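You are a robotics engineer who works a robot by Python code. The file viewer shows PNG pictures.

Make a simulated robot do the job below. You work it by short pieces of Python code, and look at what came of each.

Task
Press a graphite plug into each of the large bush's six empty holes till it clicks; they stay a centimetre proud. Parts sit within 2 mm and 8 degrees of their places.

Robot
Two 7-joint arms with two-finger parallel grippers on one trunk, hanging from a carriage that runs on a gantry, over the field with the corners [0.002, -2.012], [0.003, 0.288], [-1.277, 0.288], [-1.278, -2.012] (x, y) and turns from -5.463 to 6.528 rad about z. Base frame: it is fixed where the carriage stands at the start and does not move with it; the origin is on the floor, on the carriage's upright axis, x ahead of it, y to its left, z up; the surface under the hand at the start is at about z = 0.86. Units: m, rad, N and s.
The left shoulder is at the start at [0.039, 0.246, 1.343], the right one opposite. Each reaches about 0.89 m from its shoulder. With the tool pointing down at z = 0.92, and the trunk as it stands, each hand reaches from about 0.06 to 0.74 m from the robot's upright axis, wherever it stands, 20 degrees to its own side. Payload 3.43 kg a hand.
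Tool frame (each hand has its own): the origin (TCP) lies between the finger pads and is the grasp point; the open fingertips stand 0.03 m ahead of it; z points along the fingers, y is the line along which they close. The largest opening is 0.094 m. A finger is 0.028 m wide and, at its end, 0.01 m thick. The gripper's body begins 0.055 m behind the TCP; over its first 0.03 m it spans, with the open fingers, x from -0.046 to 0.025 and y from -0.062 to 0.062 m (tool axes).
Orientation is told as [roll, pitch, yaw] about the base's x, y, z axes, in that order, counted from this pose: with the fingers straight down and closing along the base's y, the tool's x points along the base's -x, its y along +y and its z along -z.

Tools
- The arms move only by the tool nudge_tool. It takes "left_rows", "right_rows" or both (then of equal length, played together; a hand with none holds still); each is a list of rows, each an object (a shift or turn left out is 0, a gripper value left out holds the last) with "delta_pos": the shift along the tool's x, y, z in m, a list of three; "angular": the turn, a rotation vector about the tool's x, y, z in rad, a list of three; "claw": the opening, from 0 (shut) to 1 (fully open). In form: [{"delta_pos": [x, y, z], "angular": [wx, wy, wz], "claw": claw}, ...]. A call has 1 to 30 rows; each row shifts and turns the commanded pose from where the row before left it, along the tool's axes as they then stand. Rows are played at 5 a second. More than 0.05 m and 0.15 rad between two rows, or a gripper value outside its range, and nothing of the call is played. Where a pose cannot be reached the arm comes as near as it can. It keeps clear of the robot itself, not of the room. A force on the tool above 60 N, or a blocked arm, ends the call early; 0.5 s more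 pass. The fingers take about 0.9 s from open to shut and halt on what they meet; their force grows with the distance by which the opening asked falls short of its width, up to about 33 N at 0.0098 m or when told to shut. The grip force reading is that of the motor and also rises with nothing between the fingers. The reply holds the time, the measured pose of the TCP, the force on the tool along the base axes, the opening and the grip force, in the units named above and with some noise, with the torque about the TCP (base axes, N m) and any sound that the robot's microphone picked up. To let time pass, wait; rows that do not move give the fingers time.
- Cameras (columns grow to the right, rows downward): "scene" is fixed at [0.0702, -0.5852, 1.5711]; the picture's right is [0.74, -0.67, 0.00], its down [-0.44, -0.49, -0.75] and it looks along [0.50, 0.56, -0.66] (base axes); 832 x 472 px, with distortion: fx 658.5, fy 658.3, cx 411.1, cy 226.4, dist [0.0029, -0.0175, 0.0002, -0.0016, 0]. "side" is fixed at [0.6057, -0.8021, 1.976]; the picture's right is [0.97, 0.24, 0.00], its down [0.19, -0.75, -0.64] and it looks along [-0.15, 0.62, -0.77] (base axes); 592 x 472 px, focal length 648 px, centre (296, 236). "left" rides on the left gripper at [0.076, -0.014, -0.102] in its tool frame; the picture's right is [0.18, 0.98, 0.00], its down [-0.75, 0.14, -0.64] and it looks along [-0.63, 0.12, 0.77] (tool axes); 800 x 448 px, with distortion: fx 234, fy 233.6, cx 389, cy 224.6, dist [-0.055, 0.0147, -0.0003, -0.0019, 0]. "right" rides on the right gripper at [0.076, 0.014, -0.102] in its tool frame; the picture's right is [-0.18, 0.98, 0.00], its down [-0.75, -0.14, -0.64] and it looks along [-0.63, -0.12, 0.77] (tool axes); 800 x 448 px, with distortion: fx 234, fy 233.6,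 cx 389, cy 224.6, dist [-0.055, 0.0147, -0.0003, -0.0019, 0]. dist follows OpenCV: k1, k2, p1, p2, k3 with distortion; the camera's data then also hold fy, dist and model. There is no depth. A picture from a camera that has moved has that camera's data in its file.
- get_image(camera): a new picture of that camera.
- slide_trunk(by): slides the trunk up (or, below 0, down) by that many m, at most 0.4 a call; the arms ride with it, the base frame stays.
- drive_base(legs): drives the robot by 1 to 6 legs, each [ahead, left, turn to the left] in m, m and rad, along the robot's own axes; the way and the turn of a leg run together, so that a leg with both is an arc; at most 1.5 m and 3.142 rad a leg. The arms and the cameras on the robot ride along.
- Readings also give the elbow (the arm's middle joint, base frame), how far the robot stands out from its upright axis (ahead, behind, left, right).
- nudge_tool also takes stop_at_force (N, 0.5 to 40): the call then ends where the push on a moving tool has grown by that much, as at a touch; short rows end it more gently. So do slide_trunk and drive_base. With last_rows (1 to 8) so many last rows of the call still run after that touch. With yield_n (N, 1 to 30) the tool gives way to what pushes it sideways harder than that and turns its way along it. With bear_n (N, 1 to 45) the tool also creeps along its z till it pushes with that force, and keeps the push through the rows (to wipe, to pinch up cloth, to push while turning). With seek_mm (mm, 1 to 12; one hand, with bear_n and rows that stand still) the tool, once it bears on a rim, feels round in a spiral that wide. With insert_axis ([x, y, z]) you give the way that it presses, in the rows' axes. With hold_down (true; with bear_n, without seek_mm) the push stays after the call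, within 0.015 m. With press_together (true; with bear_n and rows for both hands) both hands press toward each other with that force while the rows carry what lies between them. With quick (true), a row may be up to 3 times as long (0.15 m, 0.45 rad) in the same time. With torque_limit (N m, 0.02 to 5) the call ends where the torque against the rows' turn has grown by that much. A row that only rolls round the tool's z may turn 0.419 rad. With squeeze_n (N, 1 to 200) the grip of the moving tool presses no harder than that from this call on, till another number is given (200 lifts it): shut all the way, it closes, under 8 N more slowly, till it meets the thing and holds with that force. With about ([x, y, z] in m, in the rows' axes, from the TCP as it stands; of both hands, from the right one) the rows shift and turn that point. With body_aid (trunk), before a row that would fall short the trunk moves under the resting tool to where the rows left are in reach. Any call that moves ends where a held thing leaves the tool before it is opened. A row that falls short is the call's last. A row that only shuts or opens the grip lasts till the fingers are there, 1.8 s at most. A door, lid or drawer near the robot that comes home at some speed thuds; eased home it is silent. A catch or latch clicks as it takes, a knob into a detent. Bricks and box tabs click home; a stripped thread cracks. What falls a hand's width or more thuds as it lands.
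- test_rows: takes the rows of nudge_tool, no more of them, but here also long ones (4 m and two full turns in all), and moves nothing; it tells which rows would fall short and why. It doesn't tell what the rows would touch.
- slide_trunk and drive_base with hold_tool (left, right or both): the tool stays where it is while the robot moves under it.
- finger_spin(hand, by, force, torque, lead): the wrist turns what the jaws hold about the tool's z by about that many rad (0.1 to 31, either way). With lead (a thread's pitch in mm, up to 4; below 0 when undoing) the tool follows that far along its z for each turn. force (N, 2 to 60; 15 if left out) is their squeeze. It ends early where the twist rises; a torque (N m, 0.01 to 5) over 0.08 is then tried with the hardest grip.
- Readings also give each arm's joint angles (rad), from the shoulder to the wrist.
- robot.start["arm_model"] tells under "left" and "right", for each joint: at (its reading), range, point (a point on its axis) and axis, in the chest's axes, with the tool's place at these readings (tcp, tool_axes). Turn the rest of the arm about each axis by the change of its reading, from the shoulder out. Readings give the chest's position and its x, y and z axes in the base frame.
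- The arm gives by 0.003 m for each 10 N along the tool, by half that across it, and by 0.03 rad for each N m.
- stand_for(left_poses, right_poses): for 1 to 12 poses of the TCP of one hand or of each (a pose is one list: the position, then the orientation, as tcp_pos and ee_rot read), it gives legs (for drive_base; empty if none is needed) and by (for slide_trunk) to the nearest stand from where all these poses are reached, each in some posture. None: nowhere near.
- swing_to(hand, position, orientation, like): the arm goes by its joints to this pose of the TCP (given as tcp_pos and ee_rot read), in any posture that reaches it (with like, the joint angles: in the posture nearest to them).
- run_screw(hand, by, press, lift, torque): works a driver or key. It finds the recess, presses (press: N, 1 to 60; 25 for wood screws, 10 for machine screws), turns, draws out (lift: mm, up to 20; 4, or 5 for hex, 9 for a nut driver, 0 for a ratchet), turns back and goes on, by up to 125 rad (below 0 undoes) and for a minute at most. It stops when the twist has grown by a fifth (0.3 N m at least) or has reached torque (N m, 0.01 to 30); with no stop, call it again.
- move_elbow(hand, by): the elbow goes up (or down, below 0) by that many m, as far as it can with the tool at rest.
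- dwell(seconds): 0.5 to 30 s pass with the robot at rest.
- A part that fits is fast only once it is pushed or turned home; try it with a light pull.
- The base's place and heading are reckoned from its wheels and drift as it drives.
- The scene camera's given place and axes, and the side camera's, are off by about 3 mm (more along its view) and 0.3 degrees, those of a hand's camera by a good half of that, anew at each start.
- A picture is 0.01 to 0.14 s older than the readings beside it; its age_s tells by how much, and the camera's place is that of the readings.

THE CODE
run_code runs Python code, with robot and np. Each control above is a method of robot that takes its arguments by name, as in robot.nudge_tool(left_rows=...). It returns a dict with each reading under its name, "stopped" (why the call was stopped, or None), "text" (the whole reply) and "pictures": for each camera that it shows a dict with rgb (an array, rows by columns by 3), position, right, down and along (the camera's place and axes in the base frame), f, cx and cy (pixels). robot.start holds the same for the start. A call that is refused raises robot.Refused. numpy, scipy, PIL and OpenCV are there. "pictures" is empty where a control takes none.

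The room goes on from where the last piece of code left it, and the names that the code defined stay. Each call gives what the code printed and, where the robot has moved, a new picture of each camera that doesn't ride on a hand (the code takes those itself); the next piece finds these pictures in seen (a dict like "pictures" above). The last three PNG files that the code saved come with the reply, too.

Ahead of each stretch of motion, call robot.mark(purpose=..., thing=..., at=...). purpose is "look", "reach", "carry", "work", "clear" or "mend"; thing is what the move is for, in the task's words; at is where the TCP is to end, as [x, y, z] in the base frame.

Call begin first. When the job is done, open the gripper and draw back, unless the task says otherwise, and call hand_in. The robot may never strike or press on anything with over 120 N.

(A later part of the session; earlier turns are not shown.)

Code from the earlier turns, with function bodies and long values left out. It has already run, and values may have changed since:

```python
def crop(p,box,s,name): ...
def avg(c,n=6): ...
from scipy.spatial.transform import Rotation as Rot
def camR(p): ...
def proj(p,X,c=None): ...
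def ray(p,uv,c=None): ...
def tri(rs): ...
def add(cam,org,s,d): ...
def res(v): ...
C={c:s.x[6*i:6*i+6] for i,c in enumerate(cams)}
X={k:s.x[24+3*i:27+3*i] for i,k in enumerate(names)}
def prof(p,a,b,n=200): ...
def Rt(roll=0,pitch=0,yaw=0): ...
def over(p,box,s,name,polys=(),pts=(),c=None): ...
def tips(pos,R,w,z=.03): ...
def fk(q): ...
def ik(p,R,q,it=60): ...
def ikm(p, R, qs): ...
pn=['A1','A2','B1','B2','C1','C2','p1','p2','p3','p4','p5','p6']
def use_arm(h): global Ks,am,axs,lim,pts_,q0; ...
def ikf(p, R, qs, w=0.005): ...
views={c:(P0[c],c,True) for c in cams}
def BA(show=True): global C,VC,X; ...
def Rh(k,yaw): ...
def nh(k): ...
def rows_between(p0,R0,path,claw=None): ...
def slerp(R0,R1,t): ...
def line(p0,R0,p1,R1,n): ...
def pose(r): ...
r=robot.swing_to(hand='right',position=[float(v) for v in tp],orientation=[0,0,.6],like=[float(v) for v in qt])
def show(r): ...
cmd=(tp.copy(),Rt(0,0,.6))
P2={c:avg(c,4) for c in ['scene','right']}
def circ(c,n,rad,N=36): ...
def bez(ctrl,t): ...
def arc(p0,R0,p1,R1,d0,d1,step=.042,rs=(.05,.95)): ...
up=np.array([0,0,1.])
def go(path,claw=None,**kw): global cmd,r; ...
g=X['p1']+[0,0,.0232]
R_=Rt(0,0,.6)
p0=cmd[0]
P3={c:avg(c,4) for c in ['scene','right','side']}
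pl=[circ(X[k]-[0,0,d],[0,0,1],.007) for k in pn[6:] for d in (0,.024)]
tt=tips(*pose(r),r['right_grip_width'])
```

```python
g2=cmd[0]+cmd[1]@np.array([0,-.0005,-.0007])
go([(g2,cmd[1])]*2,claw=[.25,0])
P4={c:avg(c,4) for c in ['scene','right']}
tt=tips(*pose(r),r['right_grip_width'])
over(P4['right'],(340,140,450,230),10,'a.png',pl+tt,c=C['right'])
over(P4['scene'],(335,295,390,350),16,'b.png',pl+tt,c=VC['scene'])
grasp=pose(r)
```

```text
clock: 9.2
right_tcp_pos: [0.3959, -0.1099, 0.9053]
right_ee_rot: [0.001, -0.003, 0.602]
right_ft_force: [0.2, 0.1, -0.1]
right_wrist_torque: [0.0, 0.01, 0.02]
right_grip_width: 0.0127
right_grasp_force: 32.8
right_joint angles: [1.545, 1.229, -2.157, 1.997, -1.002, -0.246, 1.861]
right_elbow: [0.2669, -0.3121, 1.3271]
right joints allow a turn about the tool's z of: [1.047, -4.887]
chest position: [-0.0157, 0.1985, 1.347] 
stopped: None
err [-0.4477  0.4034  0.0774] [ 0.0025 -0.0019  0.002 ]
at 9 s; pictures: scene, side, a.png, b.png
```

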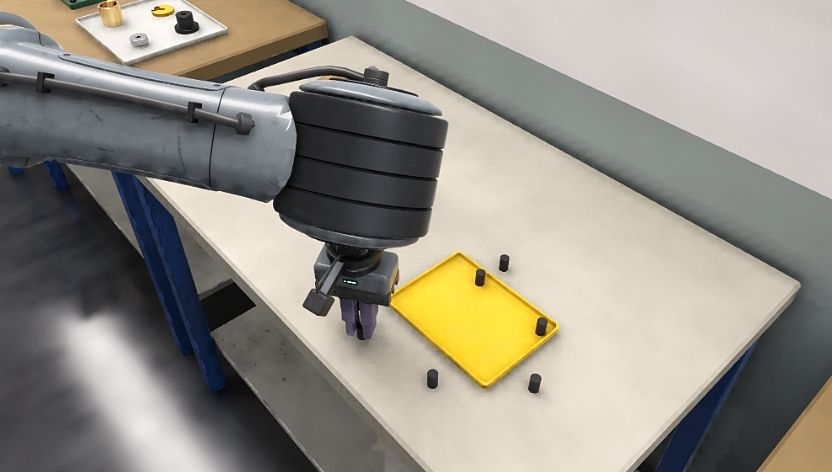

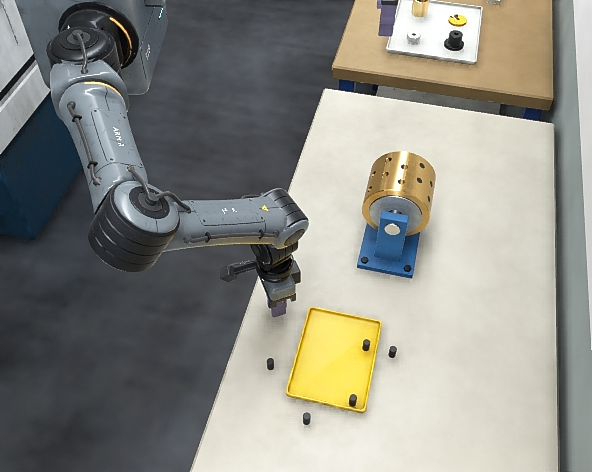

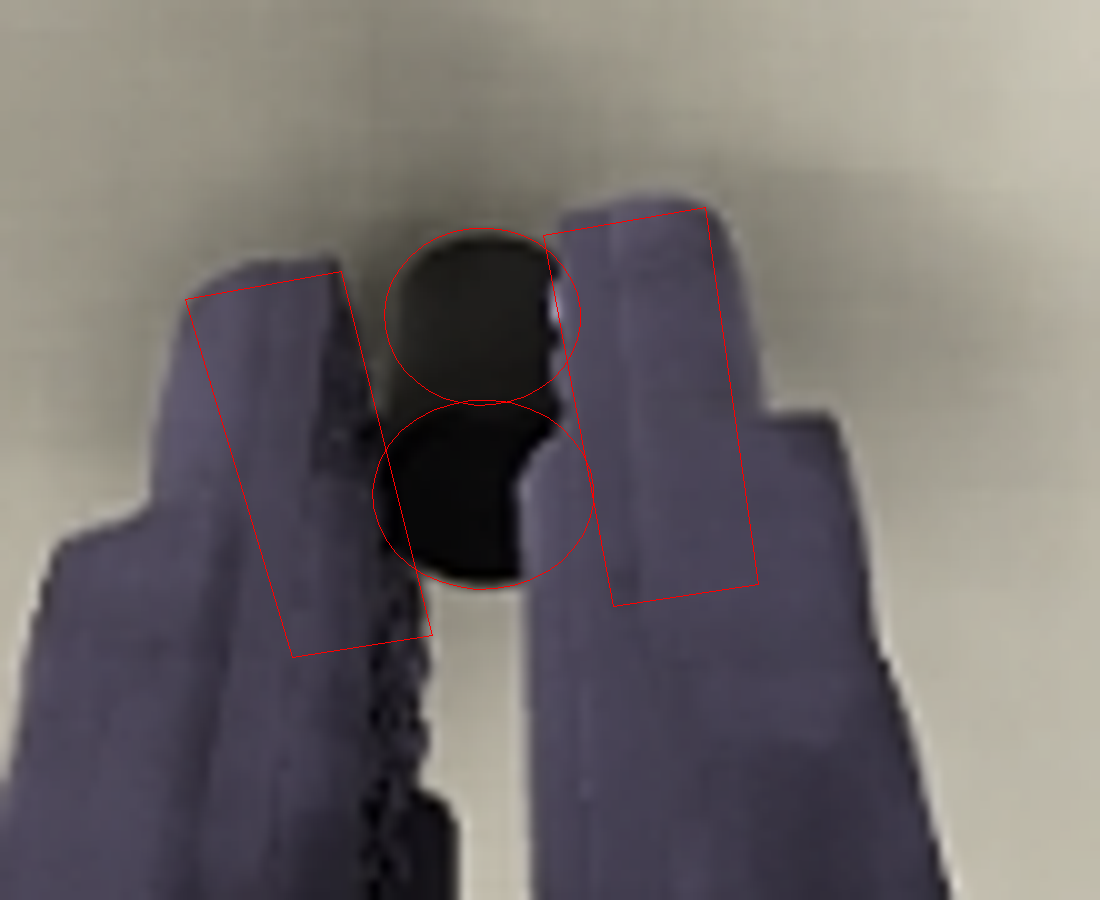

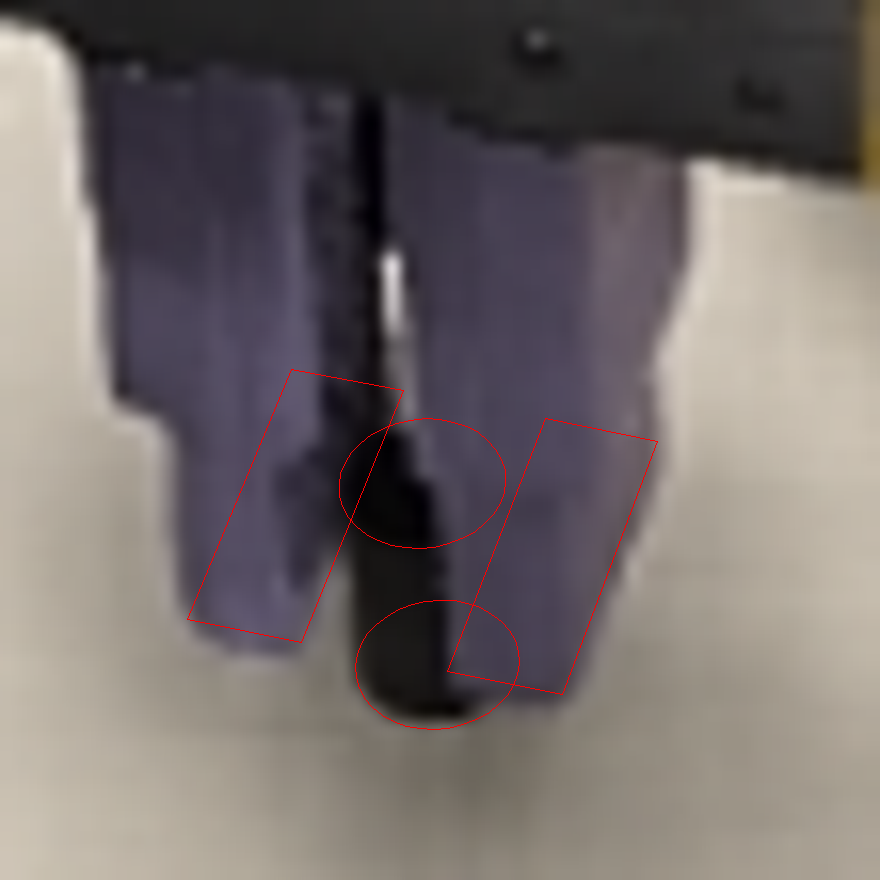

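```python
def clearance(path,held=True):
    # least distance of plug, fingers, body and camera from the bush (with proud plugs) and posts
    L=[[x,y,z] for x in(-.014,.014) for y in(-.027,.027) for z in(.031,0)]+[[x,y,-.055] for x in(-.046,.025) for y in(-.07,.07)]+[[.1,.014,-.085],[.07,.014,-.08]]
    if held: L+=[[x,y,.048] for x,y in[(.007,0),(-.007,0),(0,.007),(0,-.007)]]
    L=np.array(L); out=[]
    for p,R in path:
        Q=p+L@R.T
        d1=np.hypot(np.maximum(np.hypot(Q[:,0]-.5927,Q[:,2]-.9743)-.08,0),np.maximum(np.abs(Q[:,1]-.168)-.07,0))
        d2=np.linalg.norm(np.maximum(np.abs(Q-[.5927,.168,.93])-[.025,.103,.075],0),axis=1)
        out.append(min(d1.min(),d2.min()))
    return np.round(np.array(out)*1000)
k='C2'
path=arc(*cmd,X[k]+nh(k)*.080,Rh(k,.9),up*.17,nh(k)*.10); print(clearance(path))
robot.mark(purpose='carry',thing='graphite plug 1',at=[float(v) for v in X[k]+nh(k)*.05])
go(path,0)
def holeview(k,n=4):
    p=avg('right',n)
    hl=[circ(X[j],nh(j),.0078) for j in pn[:6]]
    pp,R=pose(r); pg=[circ(pp+R[:,2]*z,R[:,2],rr) for z,rr in ((.024,.007),(.048,.0063))]
    over(p,(290,70,480,250),6,'a.png',hl+pg,c=C['right'])
    crop(p,(290,70,480,250),6,'b.png')
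    return p
H1=holeview(k)
```

```text
[171. 167. 158. 149. 142. 121.  99.  80.  61.  55.  56.  53.  36.  22.]
clock: 12.5
right_tcp_pos: [0.5922, 0.1809, 1.1245]
right_ee_rot: [-0.004, -0.004, 0.906]
right_ft_force: [0.3, -0.6, 0.7]
right_wrist_torque: [0.01, -0.04, 0.02]
right_grip_width: 0.0127
right_grasp_force: 32.6
right_joint angles: [1.96, 0.243, -2.145, 1.276, -1.218, 0.492, 1.874]
right_elbow: [0.391, -0.0293, 1.4593]
right joints allow a turn about the tool's z of: [1.222, -5.061]
chest position: [-0.0157, 0.199, 1.3422] 
stopped: None
err [-0.5576  1.6447  0.2894] [ 0.0007 -0.0056  0.006 ]
at 12 s; pictures: scene, side, a.png, b.png
```

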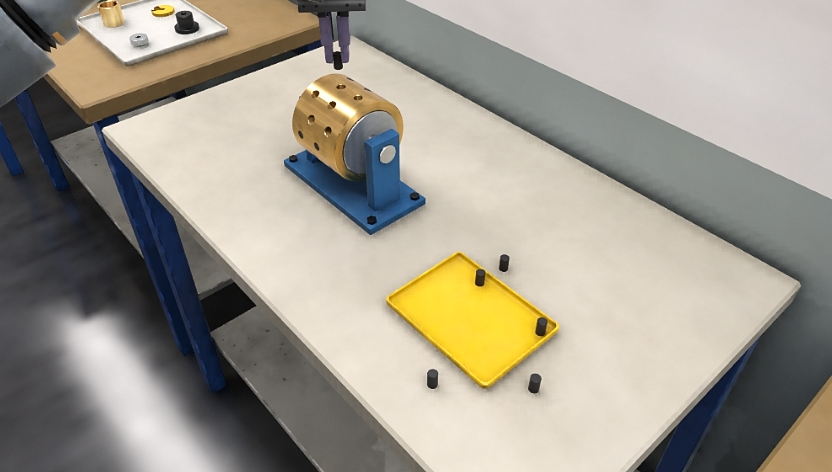

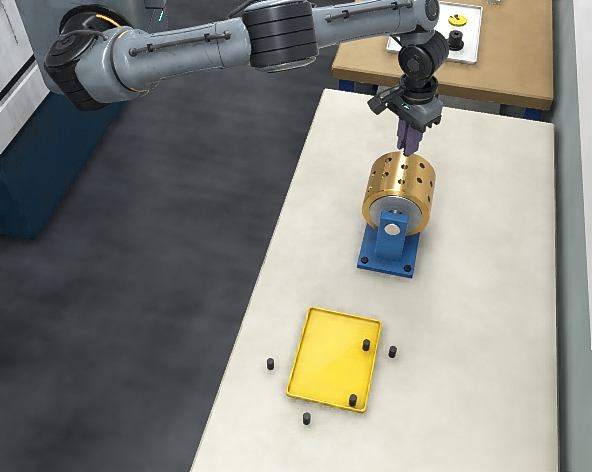

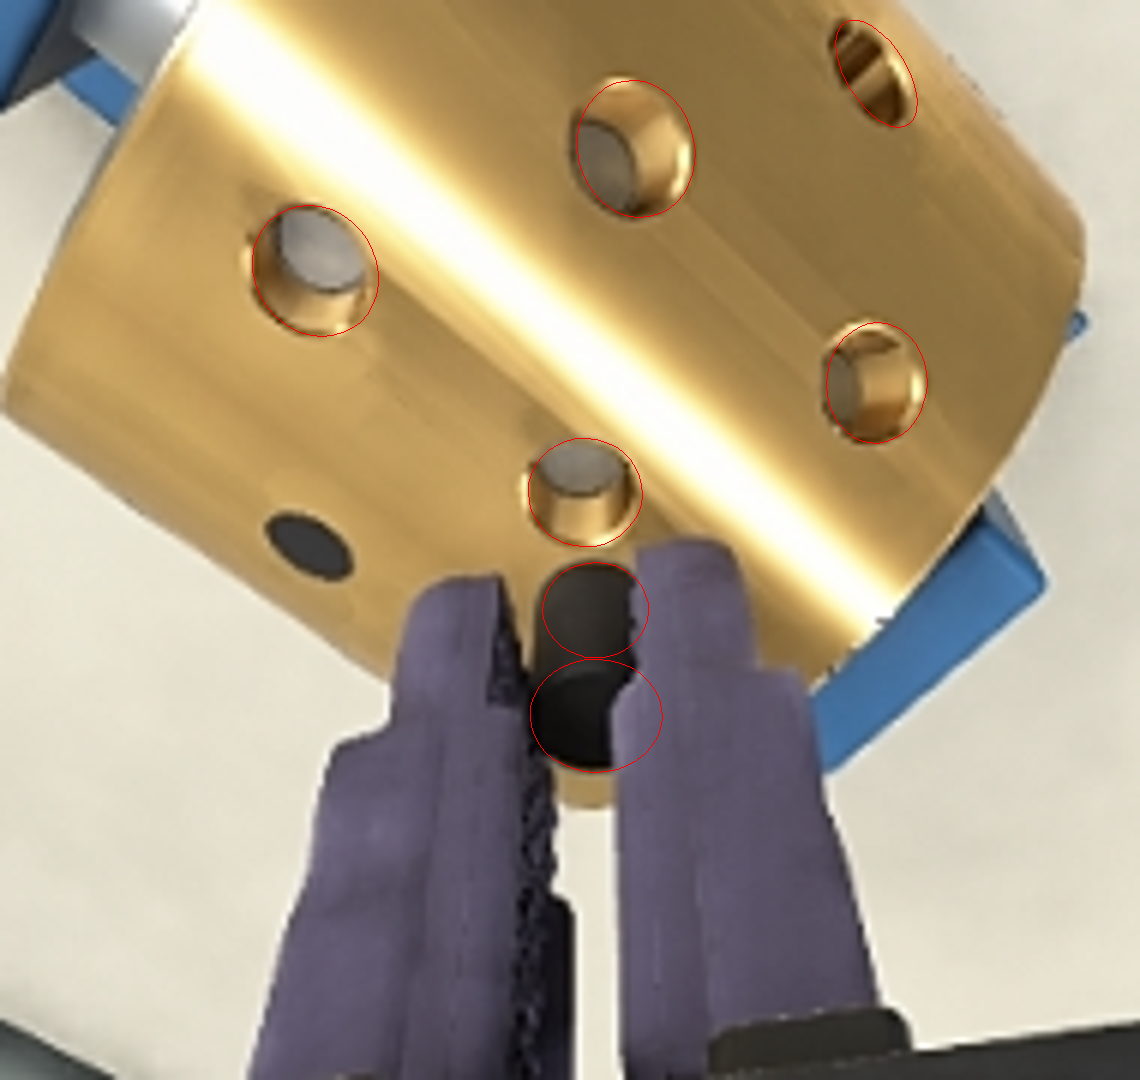

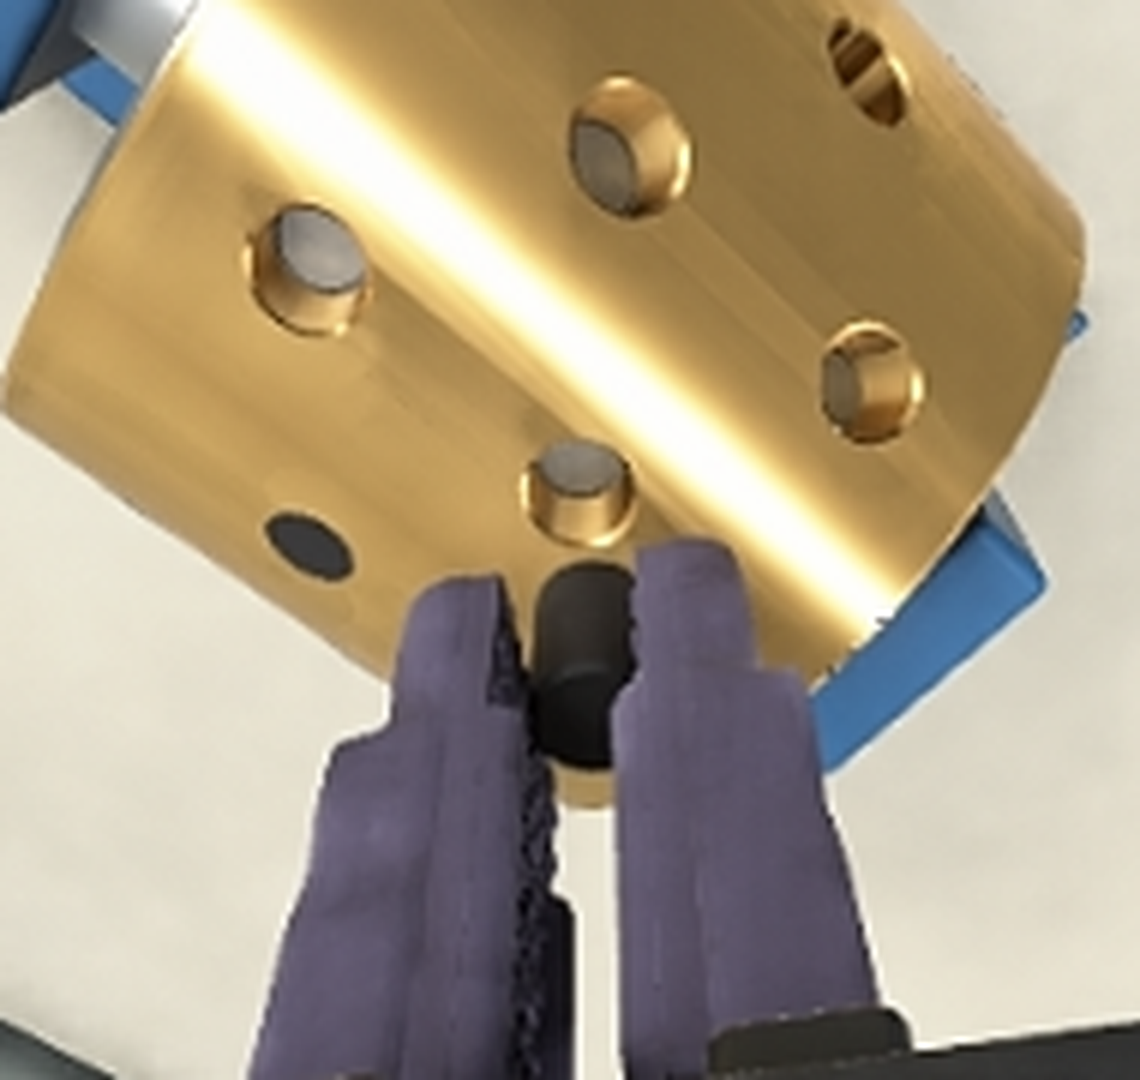

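```python
views['r3']=(P3['right'],'right',False); add('r3',(340,140),10,dict(p1=(481,507)))
views['h1']=(H1,'right',False)
add('h1',(290,70),6,dict(C1=(309,269),C2=(579,494),B1=(630,146),B2=(872,381),A2=(868,72),D1=(309,546)))
BA()
S=avg('scene',4); S2=avg('side',4)
pp,R=pose(r); pg=[circ(pp+R[:,2]*z,R[:,2],rr) for z,rr in ((.024,.007),(.048,.0063))]; hl=[circ(X[j],nh(j),.0078) for j in pn[:6]]
over(S,(305,35,375,110),13,'a.png',hl+pg+tips(pp,R,.014),c=VC['scene'])
over(S2,(380,130,435,190),15,'b.png',hl+pg+tips(pp,R,.014),c=VC['side'])
print(VC['h1']-C['right'])
```

```text
chi2 61.32979847667596 146 drift [ 0.0004 -0.0002 -0.0003] right [ 0.0008  0.     -0.0014 -0.0038 -0.0011  0.0042]
A1 [0.5323 0.1351 1.0098] [0.001  0.0009 0.0013]
A2 [0.5324 0.1792 1.0095] [0.001  0.0009 0.0013]
B1 [0.5577 0.1571 1.0357] [0.001  0.0009 0.0013]
B2 [0.5576 0.2012 1.0357] [0.001  0.0009 0.0013]
C1 [0.5929 0.135  1.0445] [0.001  0.0009 0.0013]
C2 [0.5932 0.1792 1.0445] [0.001  0.0009 0.0013]
D1 [0.6281 0.157  1.0357] [0.001  0.0009 0.0013]
D2 [0.628  0.2014 1.0355] [0.0011 0.0009 0.0013]
ax [0.5929 0.067  0.9746] [0.0012 0.0013 0.0016]
p1 [ 0.3964 -0.1095  0.8815] [0.001  0.0009 0.0014]
p2 [ 0.4156 -0.2303  0.8815] [0.001  0.001  0.0014]
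p3 [ 0.5073 -0.3202  0.8815] [0.0012 0.0011 0.0014]
p4 [ 0.5811 -0.2677  0.8853] [0.0012 0.0011 0.0014]
p5 [ 0.5851 -0.1486  0.8853] [0.0011 0.001  0.0014]
p6 [ 0.6369 -0.1487  0.8815] [0.0012 0.0011 0.0014]
[ 0.0004  0.0002  0.     -0.      0.0003  0.0002]
at 12 s; pictures: a.png, b.png
```

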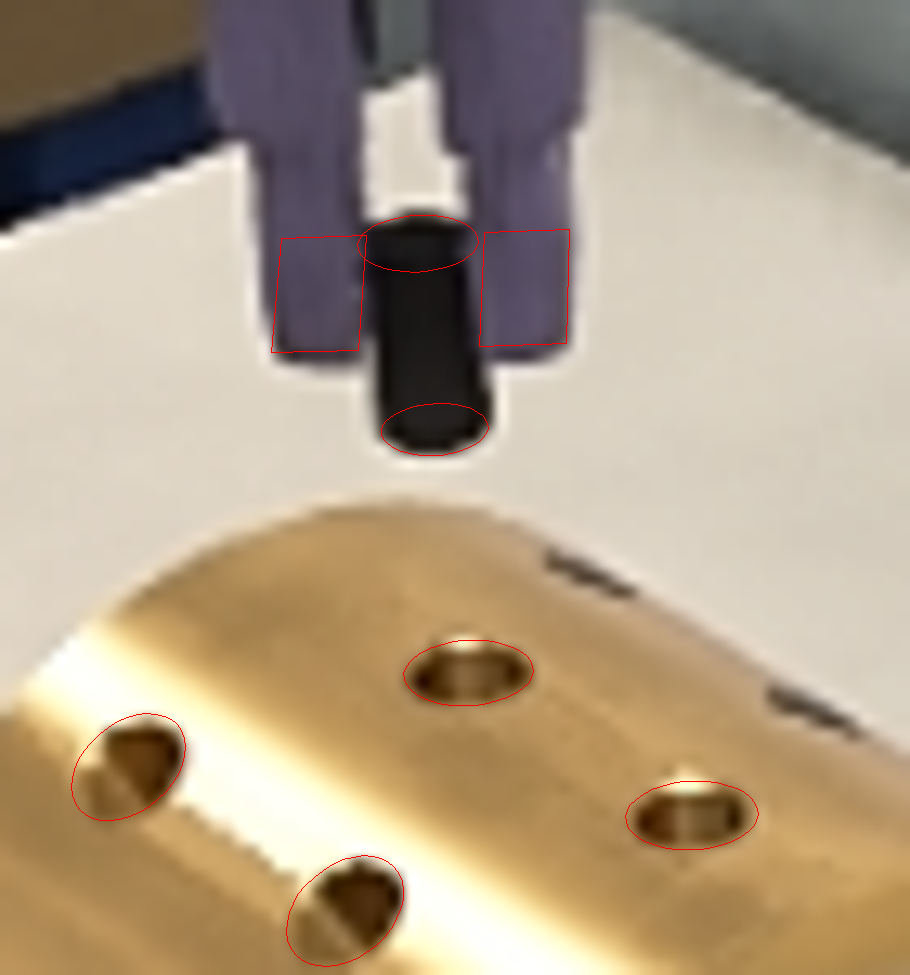

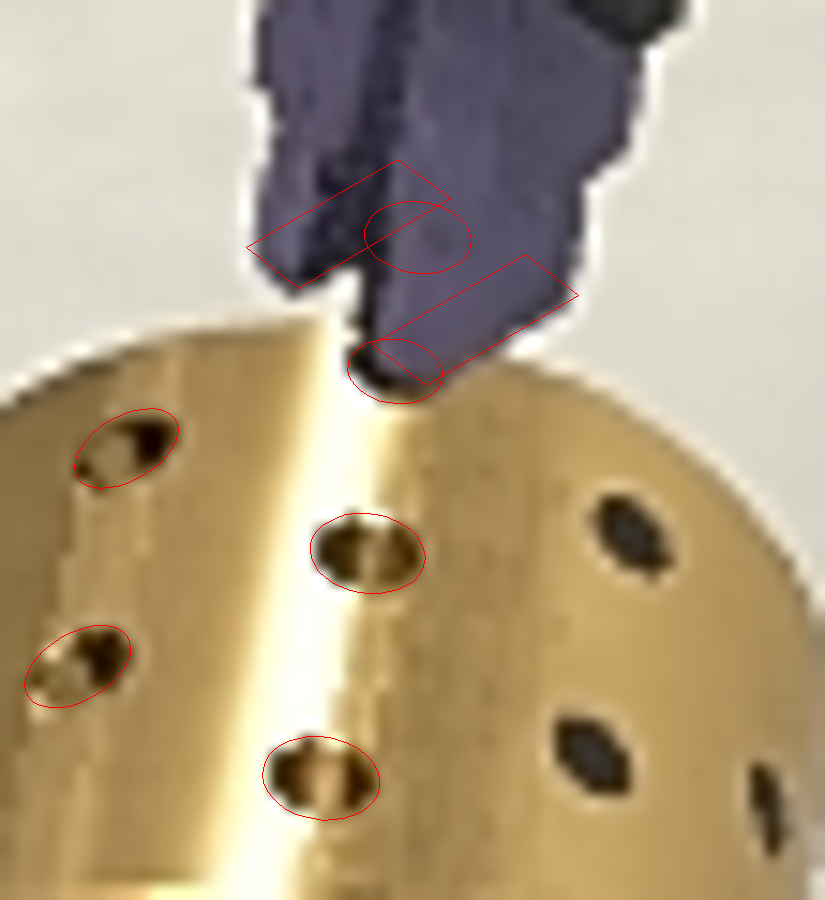

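```python
tgt=X[k]+np.array([.0002,-.0001,0]); R_=Rh(k,.9); p0=cmd[0]; g=tgt+nh(k)*.0505
go([(p0+(g-p0)*t,R_) for t in (.3,.7,.92,1)],0)
pp,R=pose(r); print('tip-hole',(pp+R[:,2]*.048-tgt)*1000)
```

```text
clock: 13.8
right_tcp_pos: [0.5932, 0.1812, 1.0952]
right_ee_rot: [-0.004, -0.004, 0.905]
right_ft_force: [0.0, 0.1, 0.2]
right_wrist_torque: [0.01, 0.0, 0.03]
right_grip_width: 0.0127
right_grasp_force: 33.0
right_joint angles: [1.906, 0.244, -2.149, 1.269, -1.187, 0.449, 1.881]
right_elbow: [0.3984, -0.0277, 1.4372]
right joints allow a turn about the tool's z of: [1.222, -5.061]
chest position: [-0.0158, 0.199, 1.3422] 
stopped: None
err [-0.1701  2.0896  0.2433] [ 0.0007 -0.0056  0.005 ]
tip-hole [0.0995 2.122  2.744 ]
at 14 s; pictures: scene, side
```

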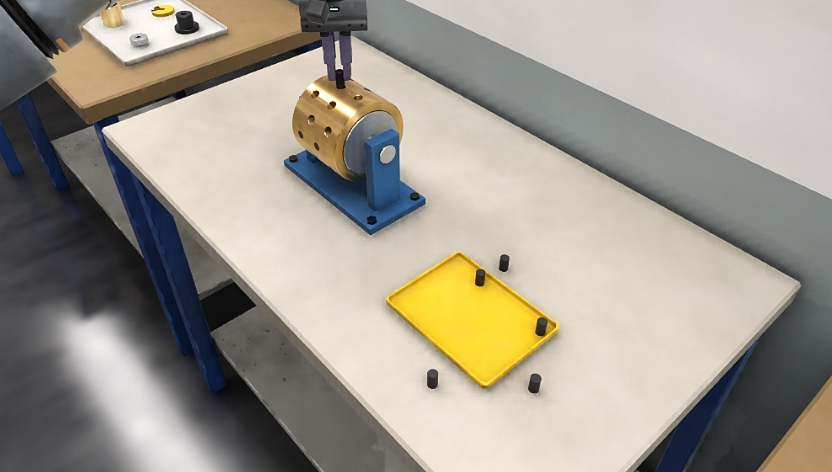

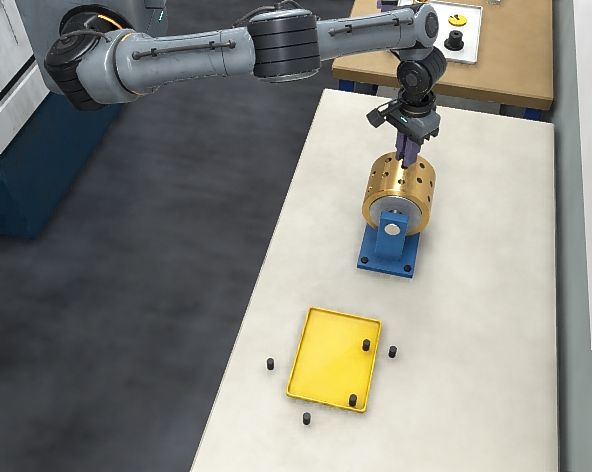

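```python
def lat(v,n): return v-n*(v@n)
n=nh(k); e=lat(pp+R[:,2]*.048-tgt,n)
cmd=(cmd[0]+e,cmd[1])
robot.mark(purpose='work',thing='graphite plug 1',at=[float(v) for v in tgt+n*.034])
go([(tgt+n*h,R_) for h in (.0500,.0492,.0475,.045,.042,.039,.036,.034)],0,stop_at_force=7)
pp,R=pose(r); print('tip-hole',(pp+R[:,2]*.048-tgt)*1000)
H=holeview(k,2)
```

```text
clock: 15.6
right_tcp_pos: [0.5924, 0.1785, 1.0802]
right_ee_rot: [-0.002, -0.004, 0.906]
right_ft_force: [-2.5, 0.6, 4.3]
right_wrist_torque: [0.02, 0.04, 0.01]
right_grip_width: 0.0127
right_grasp_force: 32.7
right_joint angles: [1.876, 0.25, -2.15, 1.265, -1.171, 0.428, 1.88]
right_elbow: [0.3989, -0.0294, 1.4267]
right joints allow a turn about the tool's z of: [1.222, -5.061]
chest position: [-0.0159, 0.1991, 1.3423] 
stopped: None
err [-0.9701 -0.6104  1.7433] [ 0.0019 -0.004   0.006 ]
tip-hole [ -0.7761  -0.5185 -12.2563]
at 16 s; pictures: scene, side, a.png, b.png
```

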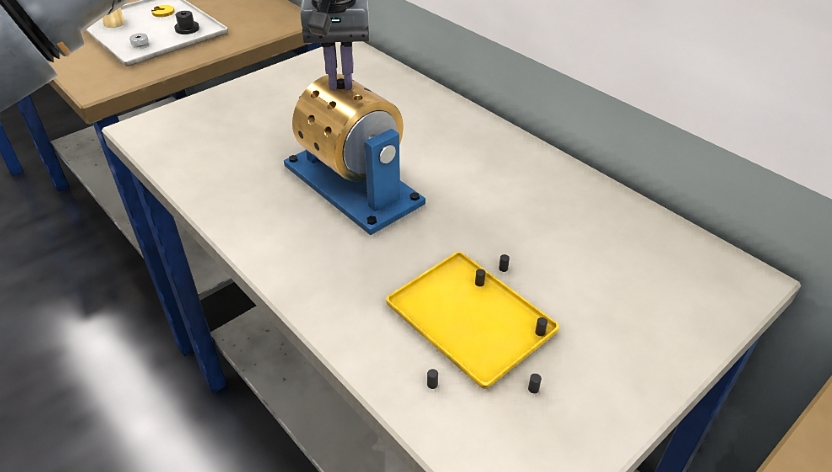

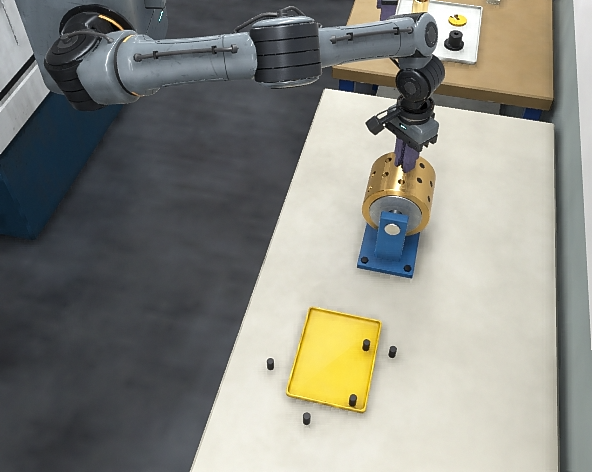

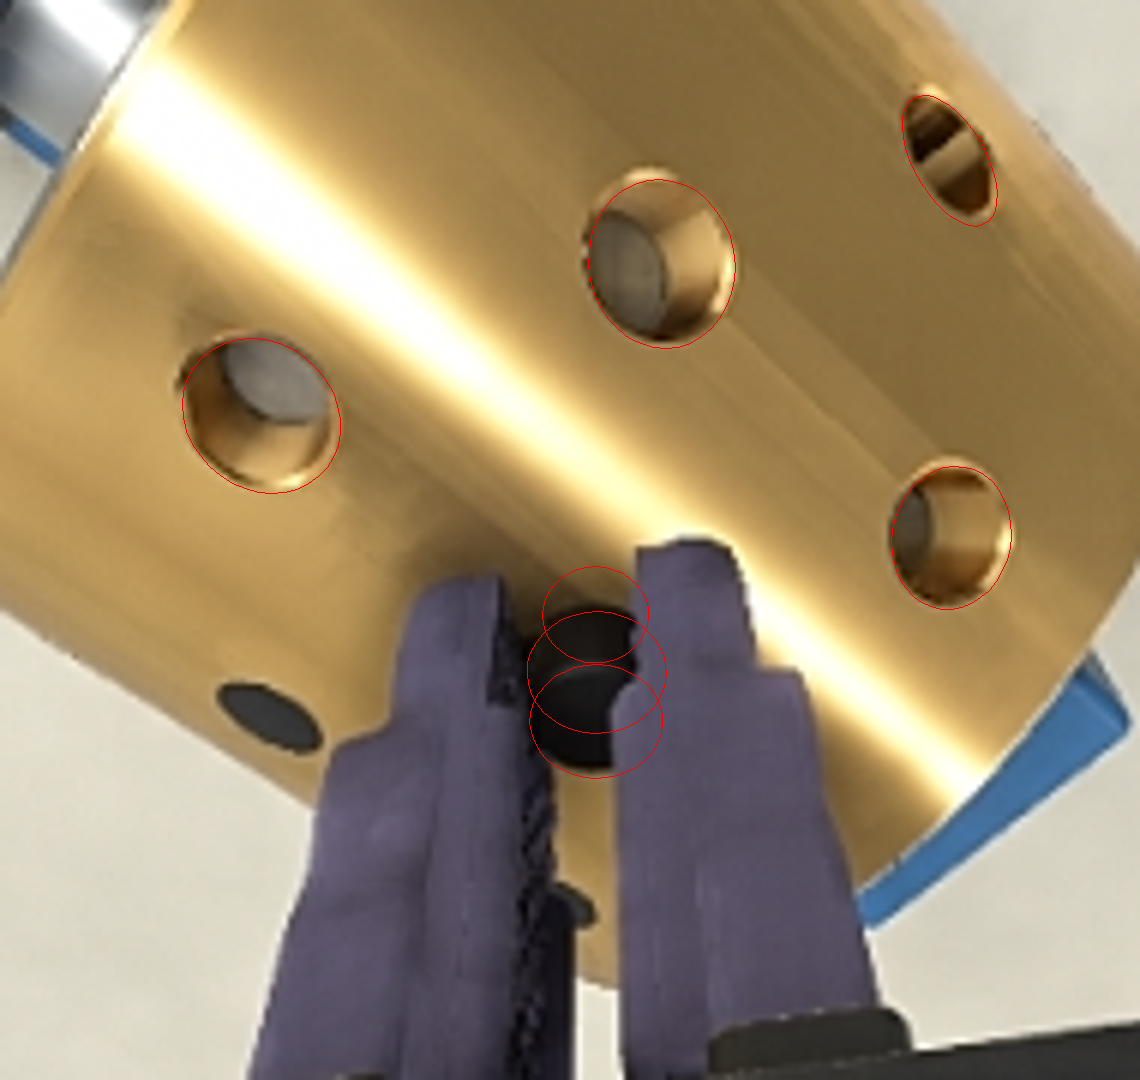

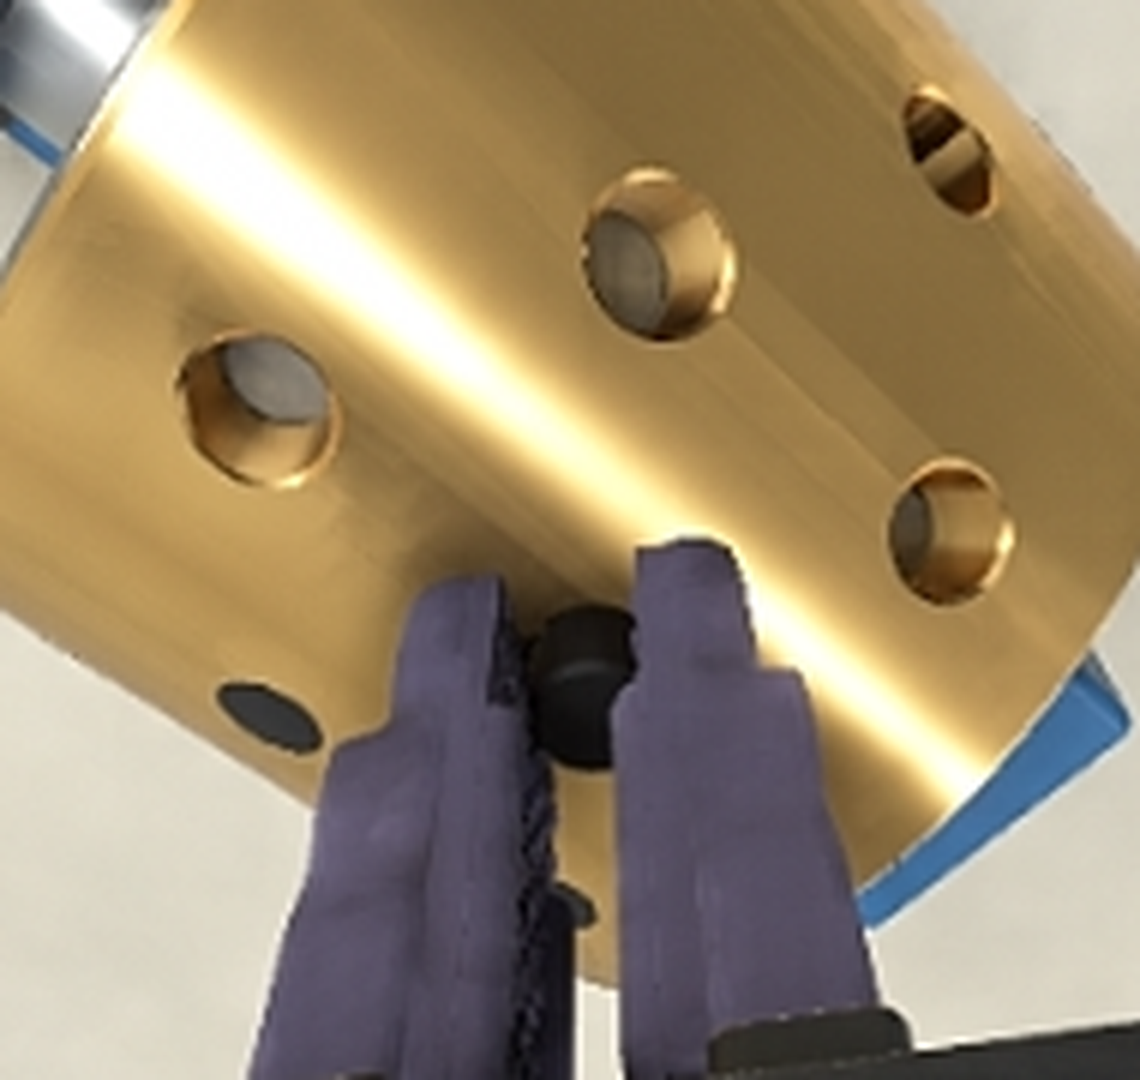

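```python
tgt2=tgt+[-.0006,0,0]
go([(tgt2+n*h,R_) for h in (.0325,.031,.0295,.028)],0,stop_at_force=22)
pp,R=pose(r); print('tip-hole',(pp+R[:,2]*.048-tgt)*1000); print(r.keys())
```

```text
clock: 16.6
right_tcp_pos: [0.5926, 0.1785, 1.0777]
right_ee_rot: [-0.001, -0.004, 0.902]
right_ft_force: [-4.8, 0.4, 14.4]
right_wrist_torque: [0.02, 0.16, 0.01]
right_grip_width: 0.0127
right_grasp_force: 33.0
right_joint angles: [1.873, 0.251, -2.147, 1.267, -1.171, 0.426, 1.881]
right_elbow: [0.4014, -0.0326, 1.4266]
right joints allow a turn about the tool's z of: [1.222, -5.061]
chest position: [-0.0152, 0.199, 1.3424]
heard: snap 
stopped: None
err [-0.1701 -0.6104  5.2433] [ 0.0025 -0.0033  0.002 ]
tip-hole [ -0.6134  -0.4895 -14.7563]
dict_keys(['stopped', 'text', 'clock', 'left_tcp_pos', 'left_ee_rot', 'left_ft_force', 'left_wrist_torque', 'left_grip_width', 'left_grasp_force', 'left_joint angles', 'left_elbow', 'right_tcp_pos', 'right_ee_rot', 'right_ft_force', 'right_wrist_torque', 'right_grip_width', 'right_grasp_force', 'right_joint angles', 'right_elbow', "right joints allow a turn about the tool's z of", 'trunk travel left (down, up)', 'robot x, y, heading', 'stands out', 'chest position', 'chest axes', 'heard', 'pictures'])
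at 17 s; pictures: scene, side
```

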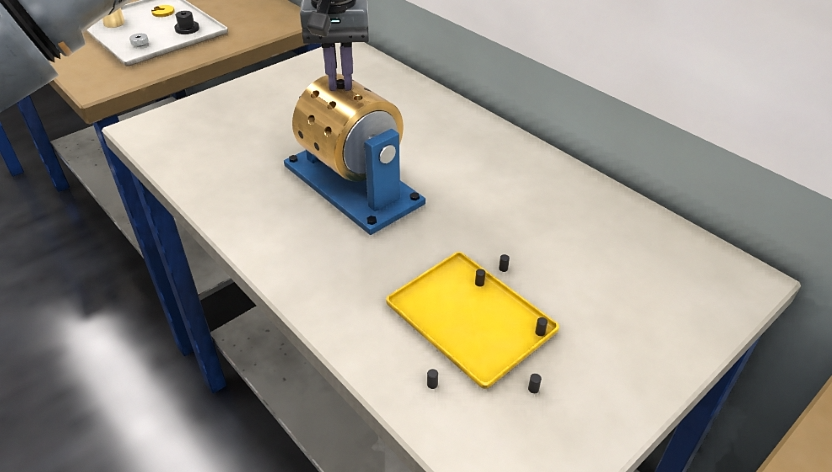

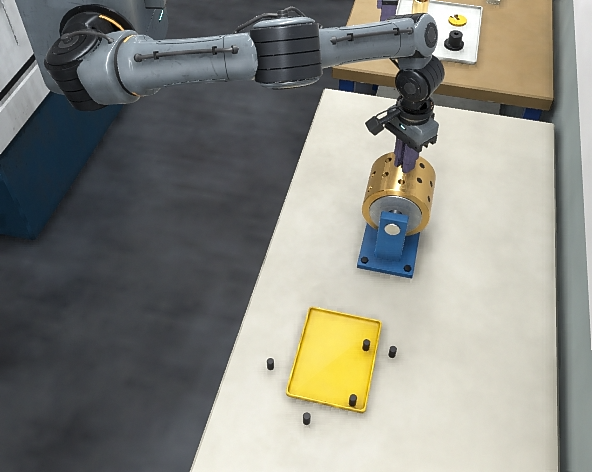

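```python
go([(tgt2+n*h,R_) for h in (.032,.0345)],0)
pp,R=pose(r); print('tip-hole',(pp+R[:,2]*.048-tgt)*1000)
```

```text
clock: 17.2
right_tcp_pos: [0.5926, 0.1784, 1.0777]
right_ee_rot: [0.001, -0.004, 0.904]
right_ft_force: [0.2, 3.1, -0.5]
right_wrist_torque: [0.07, -0.01, -0.01]
right_grip_width: 0.0126
right_grasp_force: 32.9
right_joint angles: [1.874, 0.251, -2.147, 1.265, -1.173, 0.426, 1.878]
right_elbow: [0.4002, -0.0291, 1.4236]
right joints allow a turn about the tool's z of: [1.222, -5.061]
chest position: [-0.0158, 0.1993, 1.342] 
stopped: None
err [-0.1701 -0.7104 -1.2567] [ 0.0038 -0.0017  0.004 ]
tip-hole [ -0.6891  -0.5299 -14.7563]
at 17 s; pictures: scene, side
```

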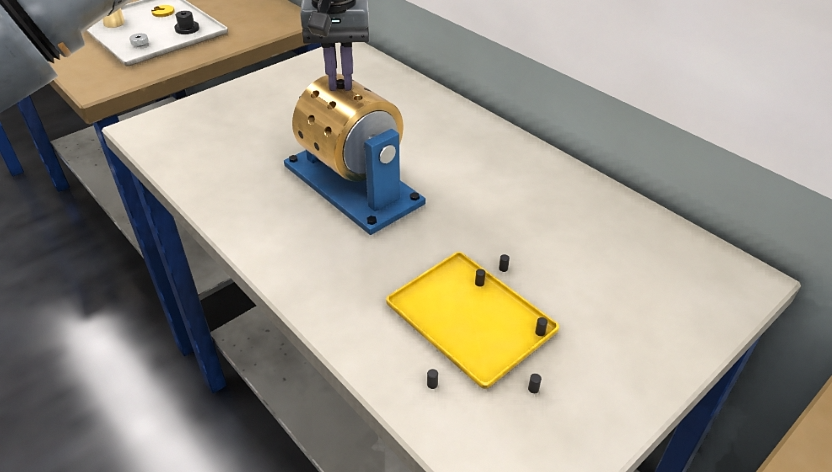

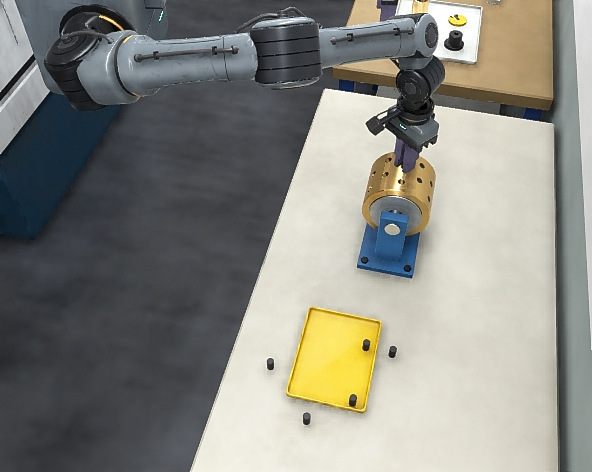

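```python
go([(tgt2+n*.036,R_)],0)
pp,R=pose(r); print('tip-hole',(pp+R[:,2]*.048-tgt)*1000)
```

```text
clock: 17.6
right_tcp_pos: [0.5926, 0.1785, 1.0777]
right_ee_rot: [0.001, -0.003, 0.904]
right_ft_force: [1.3, 2.5, -4.5]
right_wrist_torque: [0.09, -0.03, 0.0]
right_grip_width: 0.0126
right_grasp_force: 33.1
right_joint angles: [1.873, 0.25, -2.147, 1.264, -1.175, 0.428, 1.876]
right_elbow: [0.3991, -0.0276, 1.4252]
right joints allow a turn about the tool's z of: [1.222, -5.061]
chest position: [-0.016, 0.1993, 1.3421] 
stopped: None
err [-0.1701 -0.6104 -2.7567] [ 0.003  -0.0011  0.004 ]
tip-hole [ -0.7187  -0.4676 -14.7565]
at 18 s; pictures: scene, side
```

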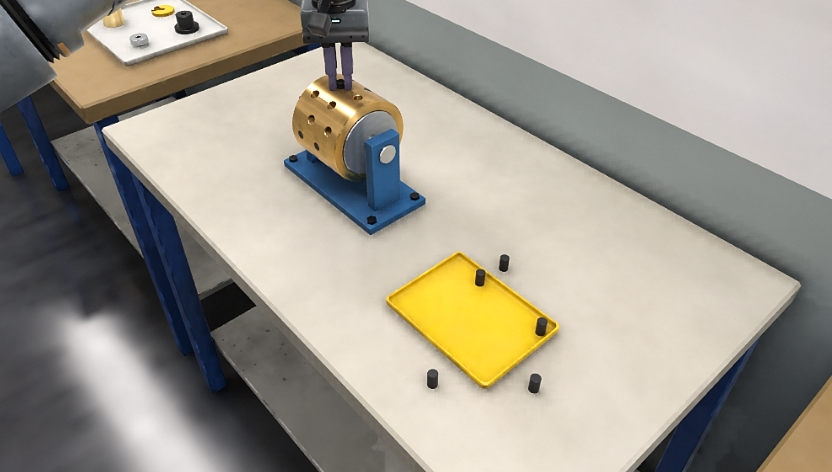

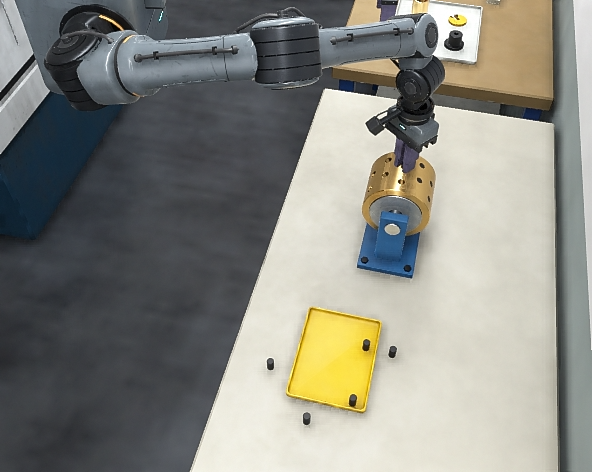

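```python
log={'C2':pose(r)}
def show(r):
    print({k.replace('right_',''):r[k] for k in ['clock','right_tcp_pos','right_ft_force','right_grip_width','right_grasp_force','right_joint angles','heard','stopped'] if k in r})
    known=('left_','right_','stands','chest','robot x','trunk tr','clock','right joints allow','heard')
    for l in r['text'].split('\n'):
        if not l.startswith(known): print('  >>',l)
def fl(v): return [float(x) for x in v]
def plugview(j,name='a.png'):
    p=avg('right',3); pl=[circ(X[j]-[0,0,d],[0,0,1],rr) for d,rr in ((0,.007),(.024,.0063))]
    over(p,(340,140,450,230),10,name,pl+tips(*pose(r),r['right_grip_width']+.001),c=C['right']); return p
j='p6'; g=X[j]+[0,0,.0238]
path=arc(*cmd,g,Rt(0,0,.6),up*.10,up*.20); print(clearance(path,False))
t=robot.test_rows(right_rows=rows_between(*cmd,path))['text']; print(t)
if 'every row' in t:
    robot.mark(purpose='clear',thing='graphite plug 1',at=fl(cmd[0]))
    go([cmd],.32)
    robot.mark(purpose='reach',thing='graphite plug 2',at=fl(g))
    go(path,.32)
    V=plugview(j)
    crop(avg('scene',3),(280,65,430,190),7,'b.png')
```

```text
[ 10.  31.  39.  36.  45.  73.  87. 106. 113. 116. 125. 131. 131.]
every row is in reach
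{'clock': 19.2, 'tcp_pos': [0.5929, 0.1782, 1.0778], 'ft_force': [0.3, 0.0, -0.3], 'grip_width': 0.0304, 'grasp_force': 0.0, 'joint angles': [1.873, 0.25, -2.147, 1.262, -1.175, 0.428, 1.876], 'stopped': None}
err [ 0.1299 -0.9104 -2.6567] [ 0.003  -0.0011  0.002 ]
{'clock': 22.3, 'tcp_pos': [0.6373, -0.1493, 0.9052], 'ft_force': [-0.4, 0.1, -0.2], 'grip_width': 0.0304, 'grasp_force': 0.0, 'joint angles': [1.497, 0.702, -2.175, 0.911, -0.995, 0.337, 1.494], 'stopped': None}
err [ 0.3862 -0.6212 -0.0747] [ 0.0056 -0.001  -0.001 ]
at 22 s; pictures: scene, side, a.png, b.png
```

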